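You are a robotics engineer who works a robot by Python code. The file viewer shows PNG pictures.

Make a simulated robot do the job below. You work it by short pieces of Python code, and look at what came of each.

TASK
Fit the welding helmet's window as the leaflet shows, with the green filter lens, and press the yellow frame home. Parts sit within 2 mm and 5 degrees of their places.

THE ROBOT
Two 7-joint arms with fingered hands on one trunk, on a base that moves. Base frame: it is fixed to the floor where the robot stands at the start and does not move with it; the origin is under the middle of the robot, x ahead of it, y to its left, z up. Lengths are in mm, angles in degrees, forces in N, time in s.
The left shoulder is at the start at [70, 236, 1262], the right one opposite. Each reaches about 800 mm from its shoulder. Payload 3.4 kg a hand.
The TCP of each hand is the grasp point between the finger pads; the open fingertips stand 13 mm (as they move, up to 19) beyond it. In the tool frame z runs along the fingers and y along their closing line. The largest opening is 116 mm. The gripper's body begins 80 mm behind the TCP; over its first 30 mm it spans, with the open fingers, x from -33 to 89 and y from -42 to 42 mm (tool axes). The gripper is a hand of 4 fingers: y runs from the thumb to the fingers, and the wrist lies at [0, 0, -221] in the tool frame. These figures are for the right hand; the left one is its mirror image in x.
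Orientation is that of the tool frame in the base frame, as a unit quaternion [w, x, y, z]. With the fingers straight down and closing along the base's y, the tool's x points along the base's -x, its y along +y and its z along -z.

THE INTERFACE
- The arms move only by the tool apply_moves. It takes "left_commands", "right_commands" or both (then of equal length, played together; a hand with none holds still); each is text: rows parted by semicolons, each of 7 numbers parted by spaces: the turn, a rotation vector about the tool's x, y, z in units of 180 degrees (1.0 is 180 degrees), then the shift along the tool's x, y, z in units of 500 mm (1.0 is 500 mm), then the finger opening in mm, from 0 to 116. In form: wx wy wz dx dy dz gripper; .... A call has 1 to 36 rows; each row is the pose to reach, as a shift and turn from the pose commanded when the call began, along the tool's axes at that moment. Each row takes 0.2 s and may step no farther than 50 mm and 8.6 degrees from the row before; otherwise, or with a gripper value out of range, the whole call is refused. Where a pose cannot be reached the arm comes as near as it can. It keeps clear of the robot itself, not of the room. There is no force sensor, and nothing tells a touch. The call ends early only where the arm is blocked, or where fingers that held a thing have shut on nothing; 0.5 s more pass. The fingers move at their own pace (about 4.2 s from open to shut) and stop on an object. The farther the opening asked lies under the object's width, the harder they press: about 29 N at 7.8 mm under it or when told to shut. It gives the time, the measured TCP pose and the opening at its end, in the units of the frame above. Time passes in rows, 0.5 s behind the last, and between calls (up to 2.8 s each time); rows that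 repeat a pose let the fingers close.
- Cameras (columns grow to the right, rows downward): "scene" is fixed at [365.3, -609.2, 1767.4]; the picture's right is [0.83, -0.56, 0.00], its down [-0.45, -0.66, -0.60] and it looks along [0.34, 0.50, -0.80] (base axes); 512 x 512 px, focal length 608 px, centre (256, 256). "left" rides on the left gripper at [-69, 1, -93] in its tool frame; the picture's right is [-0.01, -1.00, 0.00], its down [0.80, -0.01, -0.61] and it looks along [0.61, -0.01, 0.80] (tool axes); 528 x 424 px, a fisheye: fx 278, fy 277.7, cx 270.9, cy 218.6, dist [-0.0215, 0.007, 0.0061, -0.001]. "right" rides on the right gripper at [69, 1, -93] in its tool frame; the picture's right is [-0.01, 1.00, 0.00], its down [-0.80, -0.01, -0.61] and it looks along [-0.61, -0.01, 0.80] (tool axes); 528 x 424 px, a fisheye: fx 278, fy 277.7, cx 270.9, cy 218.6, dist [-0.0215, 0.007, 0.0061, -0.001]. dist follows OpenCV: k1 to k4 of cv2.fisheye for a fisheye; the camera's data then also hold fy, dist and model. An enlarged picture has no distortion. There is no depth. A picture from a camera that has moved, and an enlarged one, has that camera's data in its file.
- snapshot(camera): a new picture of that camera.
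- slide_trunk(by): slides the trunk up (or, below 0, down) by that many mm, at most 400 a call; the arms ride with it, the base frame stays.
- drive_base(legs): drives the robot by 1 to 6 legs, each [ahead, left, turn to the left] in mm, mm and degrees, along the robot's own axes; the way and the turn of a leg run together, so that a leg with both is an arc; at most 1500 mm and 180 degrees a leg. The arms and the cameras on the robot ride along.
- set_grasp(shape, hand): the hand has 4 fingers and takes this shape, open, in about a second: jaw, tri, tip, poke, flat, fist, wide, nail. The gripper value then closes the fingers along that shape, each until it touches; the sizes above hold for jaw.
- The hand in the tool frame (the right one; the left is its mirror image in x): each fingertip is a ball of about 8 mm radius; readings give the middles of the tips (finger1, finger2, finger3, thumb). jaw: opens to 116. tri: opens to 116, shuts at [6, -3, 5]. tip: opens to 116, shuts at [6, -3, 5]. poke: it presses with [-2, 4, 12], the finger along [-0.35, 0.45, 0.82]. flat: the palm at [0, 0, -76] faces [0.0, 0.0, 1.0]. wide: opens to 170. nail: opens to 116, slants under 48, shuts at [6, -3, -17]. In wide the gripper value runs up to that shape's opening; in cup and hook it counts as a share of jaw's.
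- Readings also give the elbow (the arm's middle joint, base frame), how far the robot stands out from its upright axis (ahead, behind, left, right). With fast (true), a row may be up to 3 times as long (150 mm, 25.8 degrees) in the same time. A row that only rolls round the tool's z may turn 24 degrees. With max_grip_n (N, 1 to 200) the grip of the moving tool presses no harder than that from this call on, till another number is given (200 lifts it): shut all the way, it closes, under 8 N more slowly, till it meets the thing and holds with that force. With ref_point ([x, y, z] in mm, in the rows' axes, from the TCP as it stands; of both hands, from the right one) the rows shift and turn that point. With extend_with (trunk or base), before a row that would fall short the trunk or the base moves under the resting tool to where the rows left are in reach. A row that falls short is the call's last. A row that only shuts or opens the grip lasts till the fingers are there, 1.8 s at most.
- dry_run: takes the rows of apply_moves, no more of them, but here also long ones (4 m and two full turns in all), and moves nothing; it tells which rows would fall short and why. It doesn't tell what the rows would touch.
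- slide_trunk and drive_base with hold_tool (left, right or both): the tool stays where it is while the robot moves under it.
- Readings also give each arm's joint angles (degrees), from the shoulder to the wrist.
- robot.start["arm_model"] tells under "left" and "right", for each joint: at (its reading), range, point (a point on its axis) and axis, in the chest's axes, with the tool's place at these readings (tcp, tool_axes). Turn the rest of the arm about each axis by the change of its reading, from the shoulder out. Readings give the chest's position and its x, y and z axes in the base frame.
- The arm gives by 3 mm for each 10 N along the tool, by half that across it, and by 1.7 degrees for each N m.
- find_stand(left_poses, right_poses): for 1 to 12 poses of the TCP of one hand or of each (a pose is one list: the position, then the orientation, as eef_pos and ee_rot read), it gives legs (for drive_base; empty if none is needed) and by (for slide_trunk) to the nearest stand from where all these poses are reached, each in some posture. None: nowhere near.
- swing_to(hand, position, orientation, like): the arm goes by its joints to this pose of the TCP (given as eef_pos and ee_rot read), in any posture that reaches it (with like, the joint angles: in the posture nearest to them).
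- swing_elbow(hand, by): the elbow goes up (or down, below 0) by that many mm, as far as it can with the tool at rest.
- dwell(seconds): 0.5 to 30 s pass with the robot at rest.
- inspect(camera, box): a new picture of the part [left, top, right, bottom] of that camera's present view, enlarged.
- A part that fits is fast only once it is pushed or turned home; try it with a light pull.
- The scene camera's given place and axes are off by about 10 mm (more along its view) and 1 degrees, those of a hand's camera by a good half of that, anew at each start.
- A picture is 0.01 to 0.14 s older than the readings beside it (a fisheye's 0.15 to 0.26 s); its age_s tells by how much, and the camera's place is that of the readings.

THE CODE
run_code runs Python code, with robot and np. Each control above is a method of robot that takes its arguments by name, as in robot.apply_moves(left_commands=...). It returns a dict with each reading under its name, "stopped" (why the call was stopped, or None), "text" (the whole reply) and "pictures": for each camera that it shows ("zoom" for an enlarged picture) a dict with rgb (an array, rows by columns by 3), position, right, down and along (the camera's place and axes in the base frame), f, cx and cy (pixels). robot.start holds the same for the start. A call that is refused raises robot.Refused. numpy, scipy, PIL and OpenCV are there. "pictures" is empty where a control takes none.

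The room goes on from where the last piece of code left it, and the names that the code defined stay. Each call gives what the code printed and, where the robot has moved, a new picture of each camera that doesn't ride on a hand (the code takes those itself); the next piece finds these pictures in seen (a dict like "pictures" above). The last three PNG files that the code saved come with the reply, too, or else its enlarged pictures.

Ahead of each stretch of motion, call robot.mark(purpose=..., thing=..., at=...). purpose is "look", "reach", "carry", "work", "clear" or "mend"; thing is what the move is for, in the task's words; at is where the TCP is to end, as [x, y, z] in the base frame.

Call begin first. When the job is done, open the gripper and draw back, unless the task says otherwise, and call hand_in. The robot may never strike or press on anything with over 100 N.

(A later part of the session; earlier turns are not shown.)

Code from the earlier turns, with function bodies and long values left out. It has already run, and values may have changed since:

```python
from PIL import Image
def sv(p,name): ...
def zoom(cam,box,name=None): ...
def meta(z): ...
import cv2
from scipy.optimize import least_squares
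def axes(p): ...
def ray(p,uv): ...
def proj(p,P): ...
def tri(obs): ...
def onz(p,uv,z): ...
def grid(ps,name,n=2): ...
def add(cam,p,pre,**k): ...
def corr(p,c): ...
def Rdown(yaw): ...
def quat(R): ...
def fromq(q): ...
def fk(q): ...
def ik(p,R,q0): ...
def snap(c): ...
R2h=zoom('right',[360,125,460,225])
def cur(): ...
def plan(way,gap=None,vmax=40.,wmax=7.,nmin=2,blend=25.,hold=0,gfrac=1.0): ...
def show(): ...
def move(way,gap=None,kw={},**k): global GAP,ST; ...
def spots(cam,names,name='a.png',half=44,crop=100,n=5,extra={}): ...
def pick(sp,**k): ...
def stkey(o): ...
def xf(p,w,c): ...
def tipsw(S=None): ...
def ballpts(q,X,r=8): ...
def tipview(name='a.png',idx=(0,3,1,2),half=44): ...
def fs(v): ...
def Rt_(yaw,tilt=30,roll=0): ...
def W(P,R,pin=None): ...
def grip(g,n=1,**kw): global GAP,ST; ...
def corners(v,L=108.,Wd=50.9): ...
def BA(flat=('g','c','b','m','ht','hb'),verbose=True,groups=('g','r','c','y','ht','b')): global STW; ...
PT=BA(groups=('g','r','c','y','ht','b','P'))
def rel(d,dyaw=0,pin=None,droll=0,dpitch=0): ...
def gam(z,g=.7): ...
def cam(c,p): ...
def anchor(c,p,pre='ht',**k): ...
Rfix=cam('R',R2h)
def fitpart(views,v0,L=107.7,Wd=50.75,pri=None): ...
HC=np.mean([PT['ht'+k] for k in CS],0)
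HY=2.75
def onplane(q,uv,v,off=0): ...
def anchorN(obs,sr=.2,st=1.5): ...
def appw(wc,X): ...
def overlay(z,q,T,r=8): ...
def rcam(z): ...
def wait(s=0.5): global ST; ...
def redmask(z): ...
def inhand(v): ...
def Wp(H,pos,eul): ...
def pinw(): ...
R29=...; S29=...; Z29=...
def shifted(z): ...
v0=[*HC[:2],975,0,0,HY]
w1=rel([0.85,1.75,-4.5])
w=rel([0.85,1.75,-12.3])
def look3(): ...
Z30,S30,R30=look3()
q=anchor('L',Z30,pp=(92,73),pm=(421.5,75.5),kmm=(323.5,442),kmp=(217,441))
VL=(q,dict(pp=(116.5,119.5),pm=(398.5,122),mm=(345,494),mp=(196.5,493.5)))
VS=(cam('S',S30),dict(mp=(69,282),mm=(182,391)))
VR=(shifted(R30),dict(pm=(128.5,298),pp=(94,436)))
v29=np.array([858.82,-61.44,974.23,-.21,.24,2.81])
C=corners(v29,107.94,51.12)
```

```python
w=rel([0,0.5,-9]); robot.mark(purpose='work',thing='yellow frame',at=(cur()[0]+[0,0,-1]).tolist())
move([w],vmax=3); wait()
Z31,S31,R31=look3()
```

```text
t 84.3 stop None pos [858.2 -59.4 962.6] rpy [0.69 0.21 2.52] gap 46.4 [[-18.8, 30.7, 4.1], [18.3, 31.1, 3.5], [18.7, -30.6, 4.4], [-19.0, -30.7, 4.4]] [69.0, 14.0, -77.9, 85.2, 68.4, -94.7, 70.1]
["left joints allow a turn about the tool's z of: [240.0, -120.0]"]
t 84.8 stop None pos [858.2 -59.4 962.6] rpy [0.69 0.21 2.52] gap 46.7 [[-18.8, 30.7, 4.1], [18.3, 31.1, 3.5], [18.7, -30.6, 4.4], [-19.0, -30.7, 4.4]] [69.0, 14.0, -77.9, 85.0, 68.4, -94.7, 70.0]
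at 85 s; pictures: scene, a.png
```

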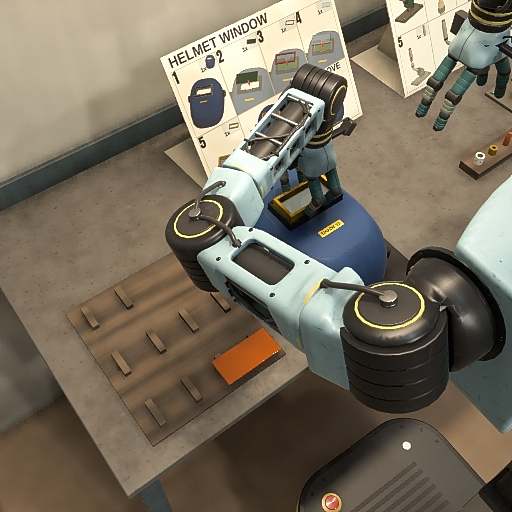

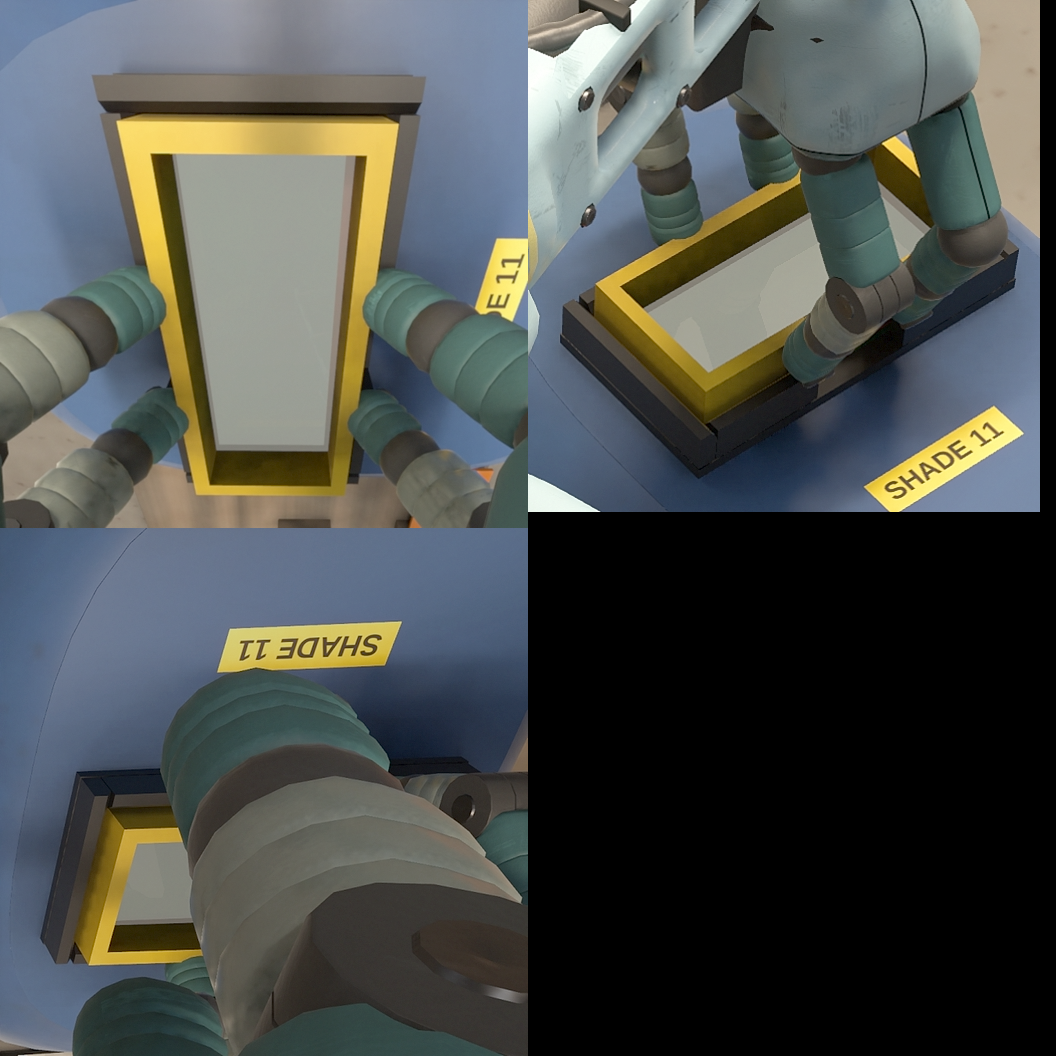

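```python
def ymask(z):
    a=z['rgb'].astype(float); return np.clip(((a[...,0]+a[...,1])/2-a[...,2])/(a.sum(2)+15)*5-0.4,0,1).astype(np.float32)
def fshift(a,b):
    out=[]
    for (x0,y0,x1,y1) in [(55,262,115,310),(160,362,215,405)]:
        g=lambda z:cv2.resize(z['rgb'][...,0].astype(np.float32),None,fx=4,fy=4,interpolation=cv2.INTER_CUBIC)
        t=g(a)[4*y0:4*y1,4*x0:4*x1]; s=g(b)[4*(y0-15):4*(y1+15),4*(x0-15):4*(x1+15)]
        m=cv2.matchTemplate(s,t,cv2.TM_CCOEFF_NORMED); _,mx,_,l=cv2.minMaxLoc(m); out.append((l[0]/4-15,l[1]/4-15,round(mx,3)))
    return out
print('press',fshift(S30,S31))
w=rel([0,0,12]); robot.mark(purpose='work',thing='yellow frame',at=(cur()[0]+[0,0,1]).tolist())
move([w],vmax=4); wait()
Z32,S32,R32=look3(); print('pull',fshift(S31,S32)); shifted(R31); shifted(R32)
```

```text
press [(-1.0, 1.5, 0.996), (-1.0, 1.25, 0.994)]
t 86.3 stop None pos [857.4 -59.6 964.9] rpy [0.58 0.33 2.52] gap 46.3 [[-18.8, 30.7, 4.1], [18.3, 31.1, 3.5], [18.9, -30.5, 4.1], [-18.5, -30.9, 3.8]] [69.2, 14.3, -77.6, 86.1, 68.5, -95.3, 70.6]
["left joints allow a turn about the tool's z of: [240.0, -110.0]"]
t 86.8 stop None pos [857.3 -59.4 965. ] rpy [0.7  0.44 2.52] gap 46.3 [[-18.8, 30.7, 4.1], [18.3, 31.1, 3.5], [18.9, -30.5, 4.1], [-18.5, -30.9, 3.8]] [69.2, 14.3, -77.7, 86.1, 68.4, -95.3, 70.6]
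pull [(-1.5, -4.75, 0.997), (-1.5, -3.75, 0.995)]
shift -1.36 3.31
shift 4.38 1.93
at 87 s; pictures: scene, a.png
```

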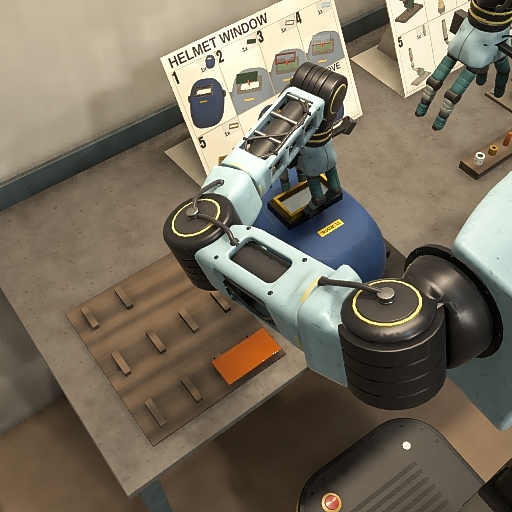

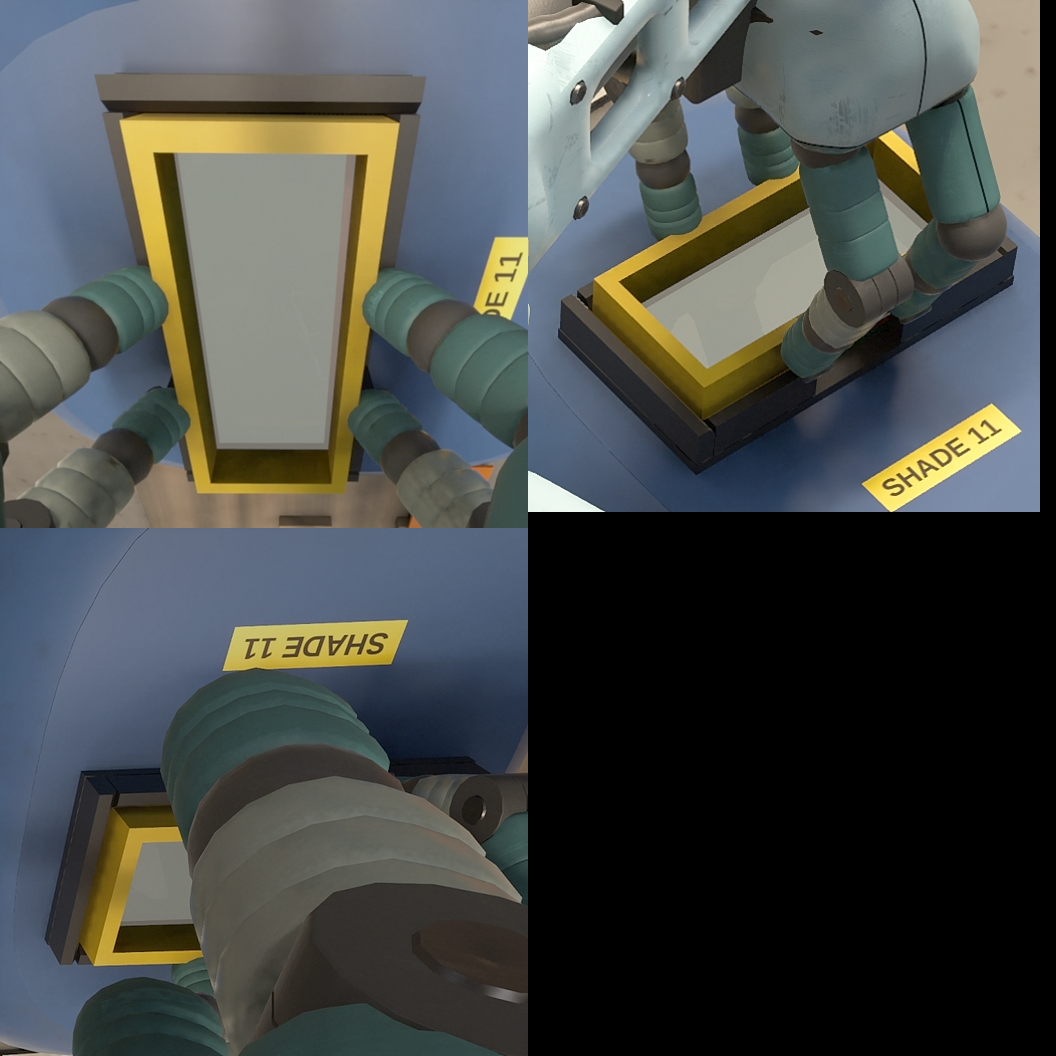

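```python
w=rel([0,0,-2.6]); robot.mark(purpose='clear',thing='yellow frame',at=[770,-40,1075])
move([w],nmin=1)
grip(66)
p,R=cur()
way=[(p+[0,0,55],R),(np.array([740,-40,1060.]),R)]
d=robot.dry_run(left_commands=plan(way,100,blend=40)[0])['text']; print(d)
if d.startswith('every'):
    robot.mark(purpose='clear',thing='yellow frame',at=way[-1][0].tolist())
    move(way,100,blend=40); wait()
S33=zoom('scene',[262,152,347,237]); R33=zoom('right',[360,125,460,225]); grid([gam(S33),gam(R33),snap('left'),snap('right')],'a.png')
```

```text
t 87.2 stop None pos [858.3 -59.6 962.4] rpy [0.58 0.33 2.52] gap 46.3 [[-18.8, 30.7, 4.1], [18.3, 31.1, 3.5], [18.9, -30.5, 4.1], [-18.8, -29.6, 4.4]] [69.0, 14.3, -77.7, 86.0, 68.3, -95.1, 70.4]
["left joints allow a turn about the tool's z of: [240.0, -120.0]"]
t 88.4 stop None pos [858.  -59.3 963.6] rpy [0.58 0.33 2.52] gap 66.1 [[-18.5, 40.5, 3.4], [18.9, 41.3, 5.6], [19.2, -39.9, 2.6], [-19.4, -40.7, 4.7]] [69.0, 14.4, -77.7, 86.0, 68.4, -95.2, 70.5]
["left joints allow a turn about the tool's z of: [240.0, -120.0]"]
every row is in reach
left fingertips at the last pose, as now bent (base frame): [[758.0, 2.0, 1057.0], [720.0, 0.0, 1056.0], [724.0, -81.0, 1056.0], [762.0, -80.0, 1055.0]]
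t 90.1 stop None pos [ 741.5  -40.1 1059.4] rpy [0.58 0.33 2.52] gap 100.5 [[-19.1, 58.6, 5.2], [18.8, 58.9, 4.6], [18.6, -57.7, 3.6], [-18.8, -58.7, 4.9]] [75.3, 32.9, -68.3, 96.6, 78.2, -104.5, 61.7]
["left joints allow a turn about the tool's z of: [230.0, -110.0]"]
t 90.6 stop None pos [ 741.5  -40.  1059.4] rpy [0.58 0.33 2.52] gap 100.5 [[-19.1, 58.6, 5.2], [18.8, 58.9, 4.6], [18.6, -57.7, 3.6], [-18.8, -58.7, 4.9]] [75.4, 32.8, -68.3, 96.5, 78.1, -104.6, 61.8]
at 91 s; pictures: scene, a.png
```

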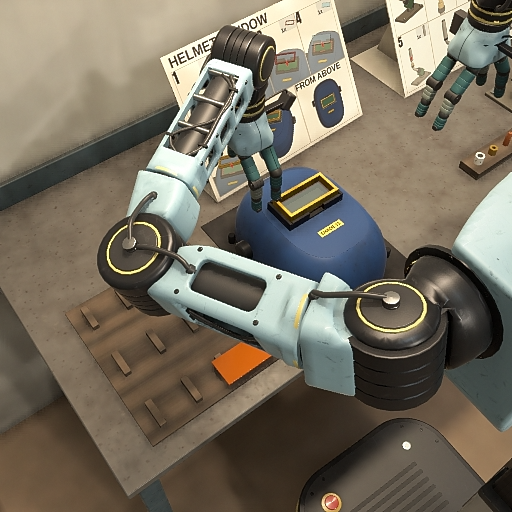

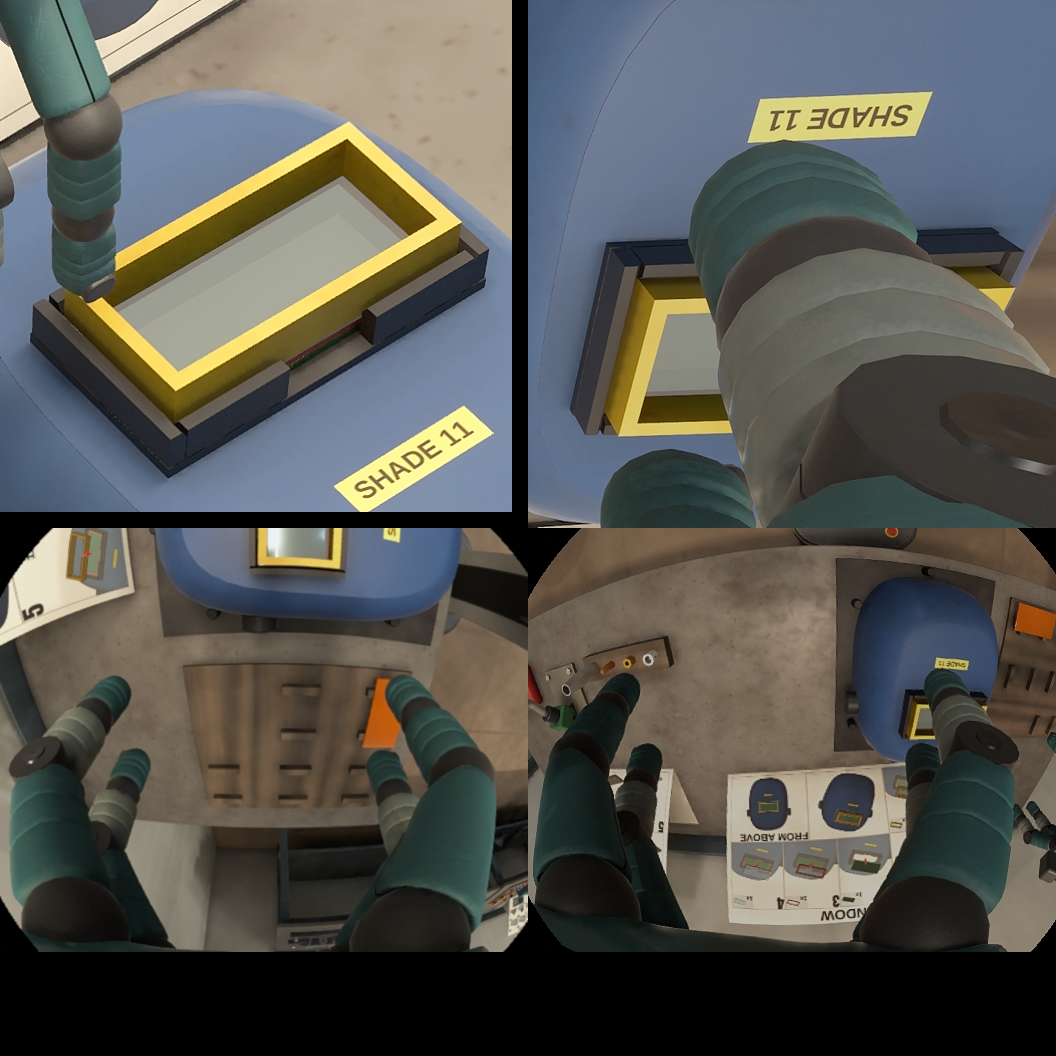

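```python
qs=cam('S',S33); X=np.array([PT['ht'+k] for k in ('mp','mm','pm')]); print(proj(qs,X))
a=S29['rgb'][400:510,330:500].mean(2).astype(np.float32); b=S33['rgb'][400:510,330:500].mean(2).astype(np.float32); (dx,dy),_=cv2.phaseCorrelate(a,b); print('helmet shift px',dx,dy)
qs['cx']+=dx; qs['cy']+=dy
v=fitpart([(qs,dict(mm=(178,391),pm=(462,222),pp=(348,121))),(shifted(R33),dict(pm=(127,299),pp=(92,436),mm=(486,287)))],v0,107.94,51.12); print(v[:3]-HC)
Image.fromarray(cv2.resize(gam(S33)[290:410,265:405],None,fx=6,fy=6,interpolation=cv2.INTER_CUBIC)).save('a.png')
```

```text
[[ 33.94 304.79]
 [171.46 439.7 ]
 [490.15 248.8 ]]
helmet shift px -1.950020809090745 -0.28663041109337684
shift 0.78 1.85
part [859.86 -60.26 962.01   0.3   -0.02   2.63] res 1.1732092682078132
[ 0.19 -0.53 10.84]
at 91 s; pictures: a.png
```

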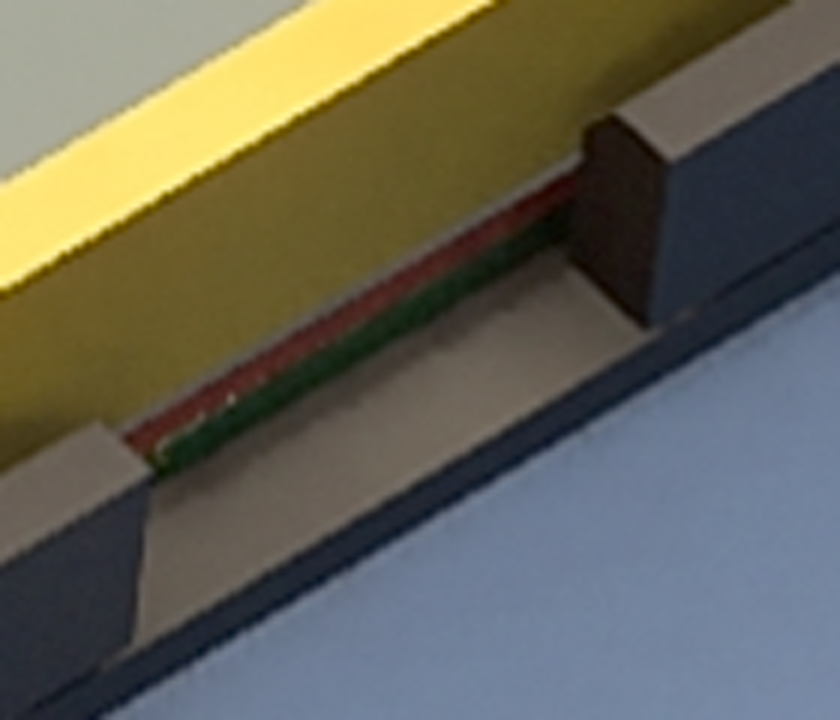

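Request:
hand_in()

```text
Handed in.
```

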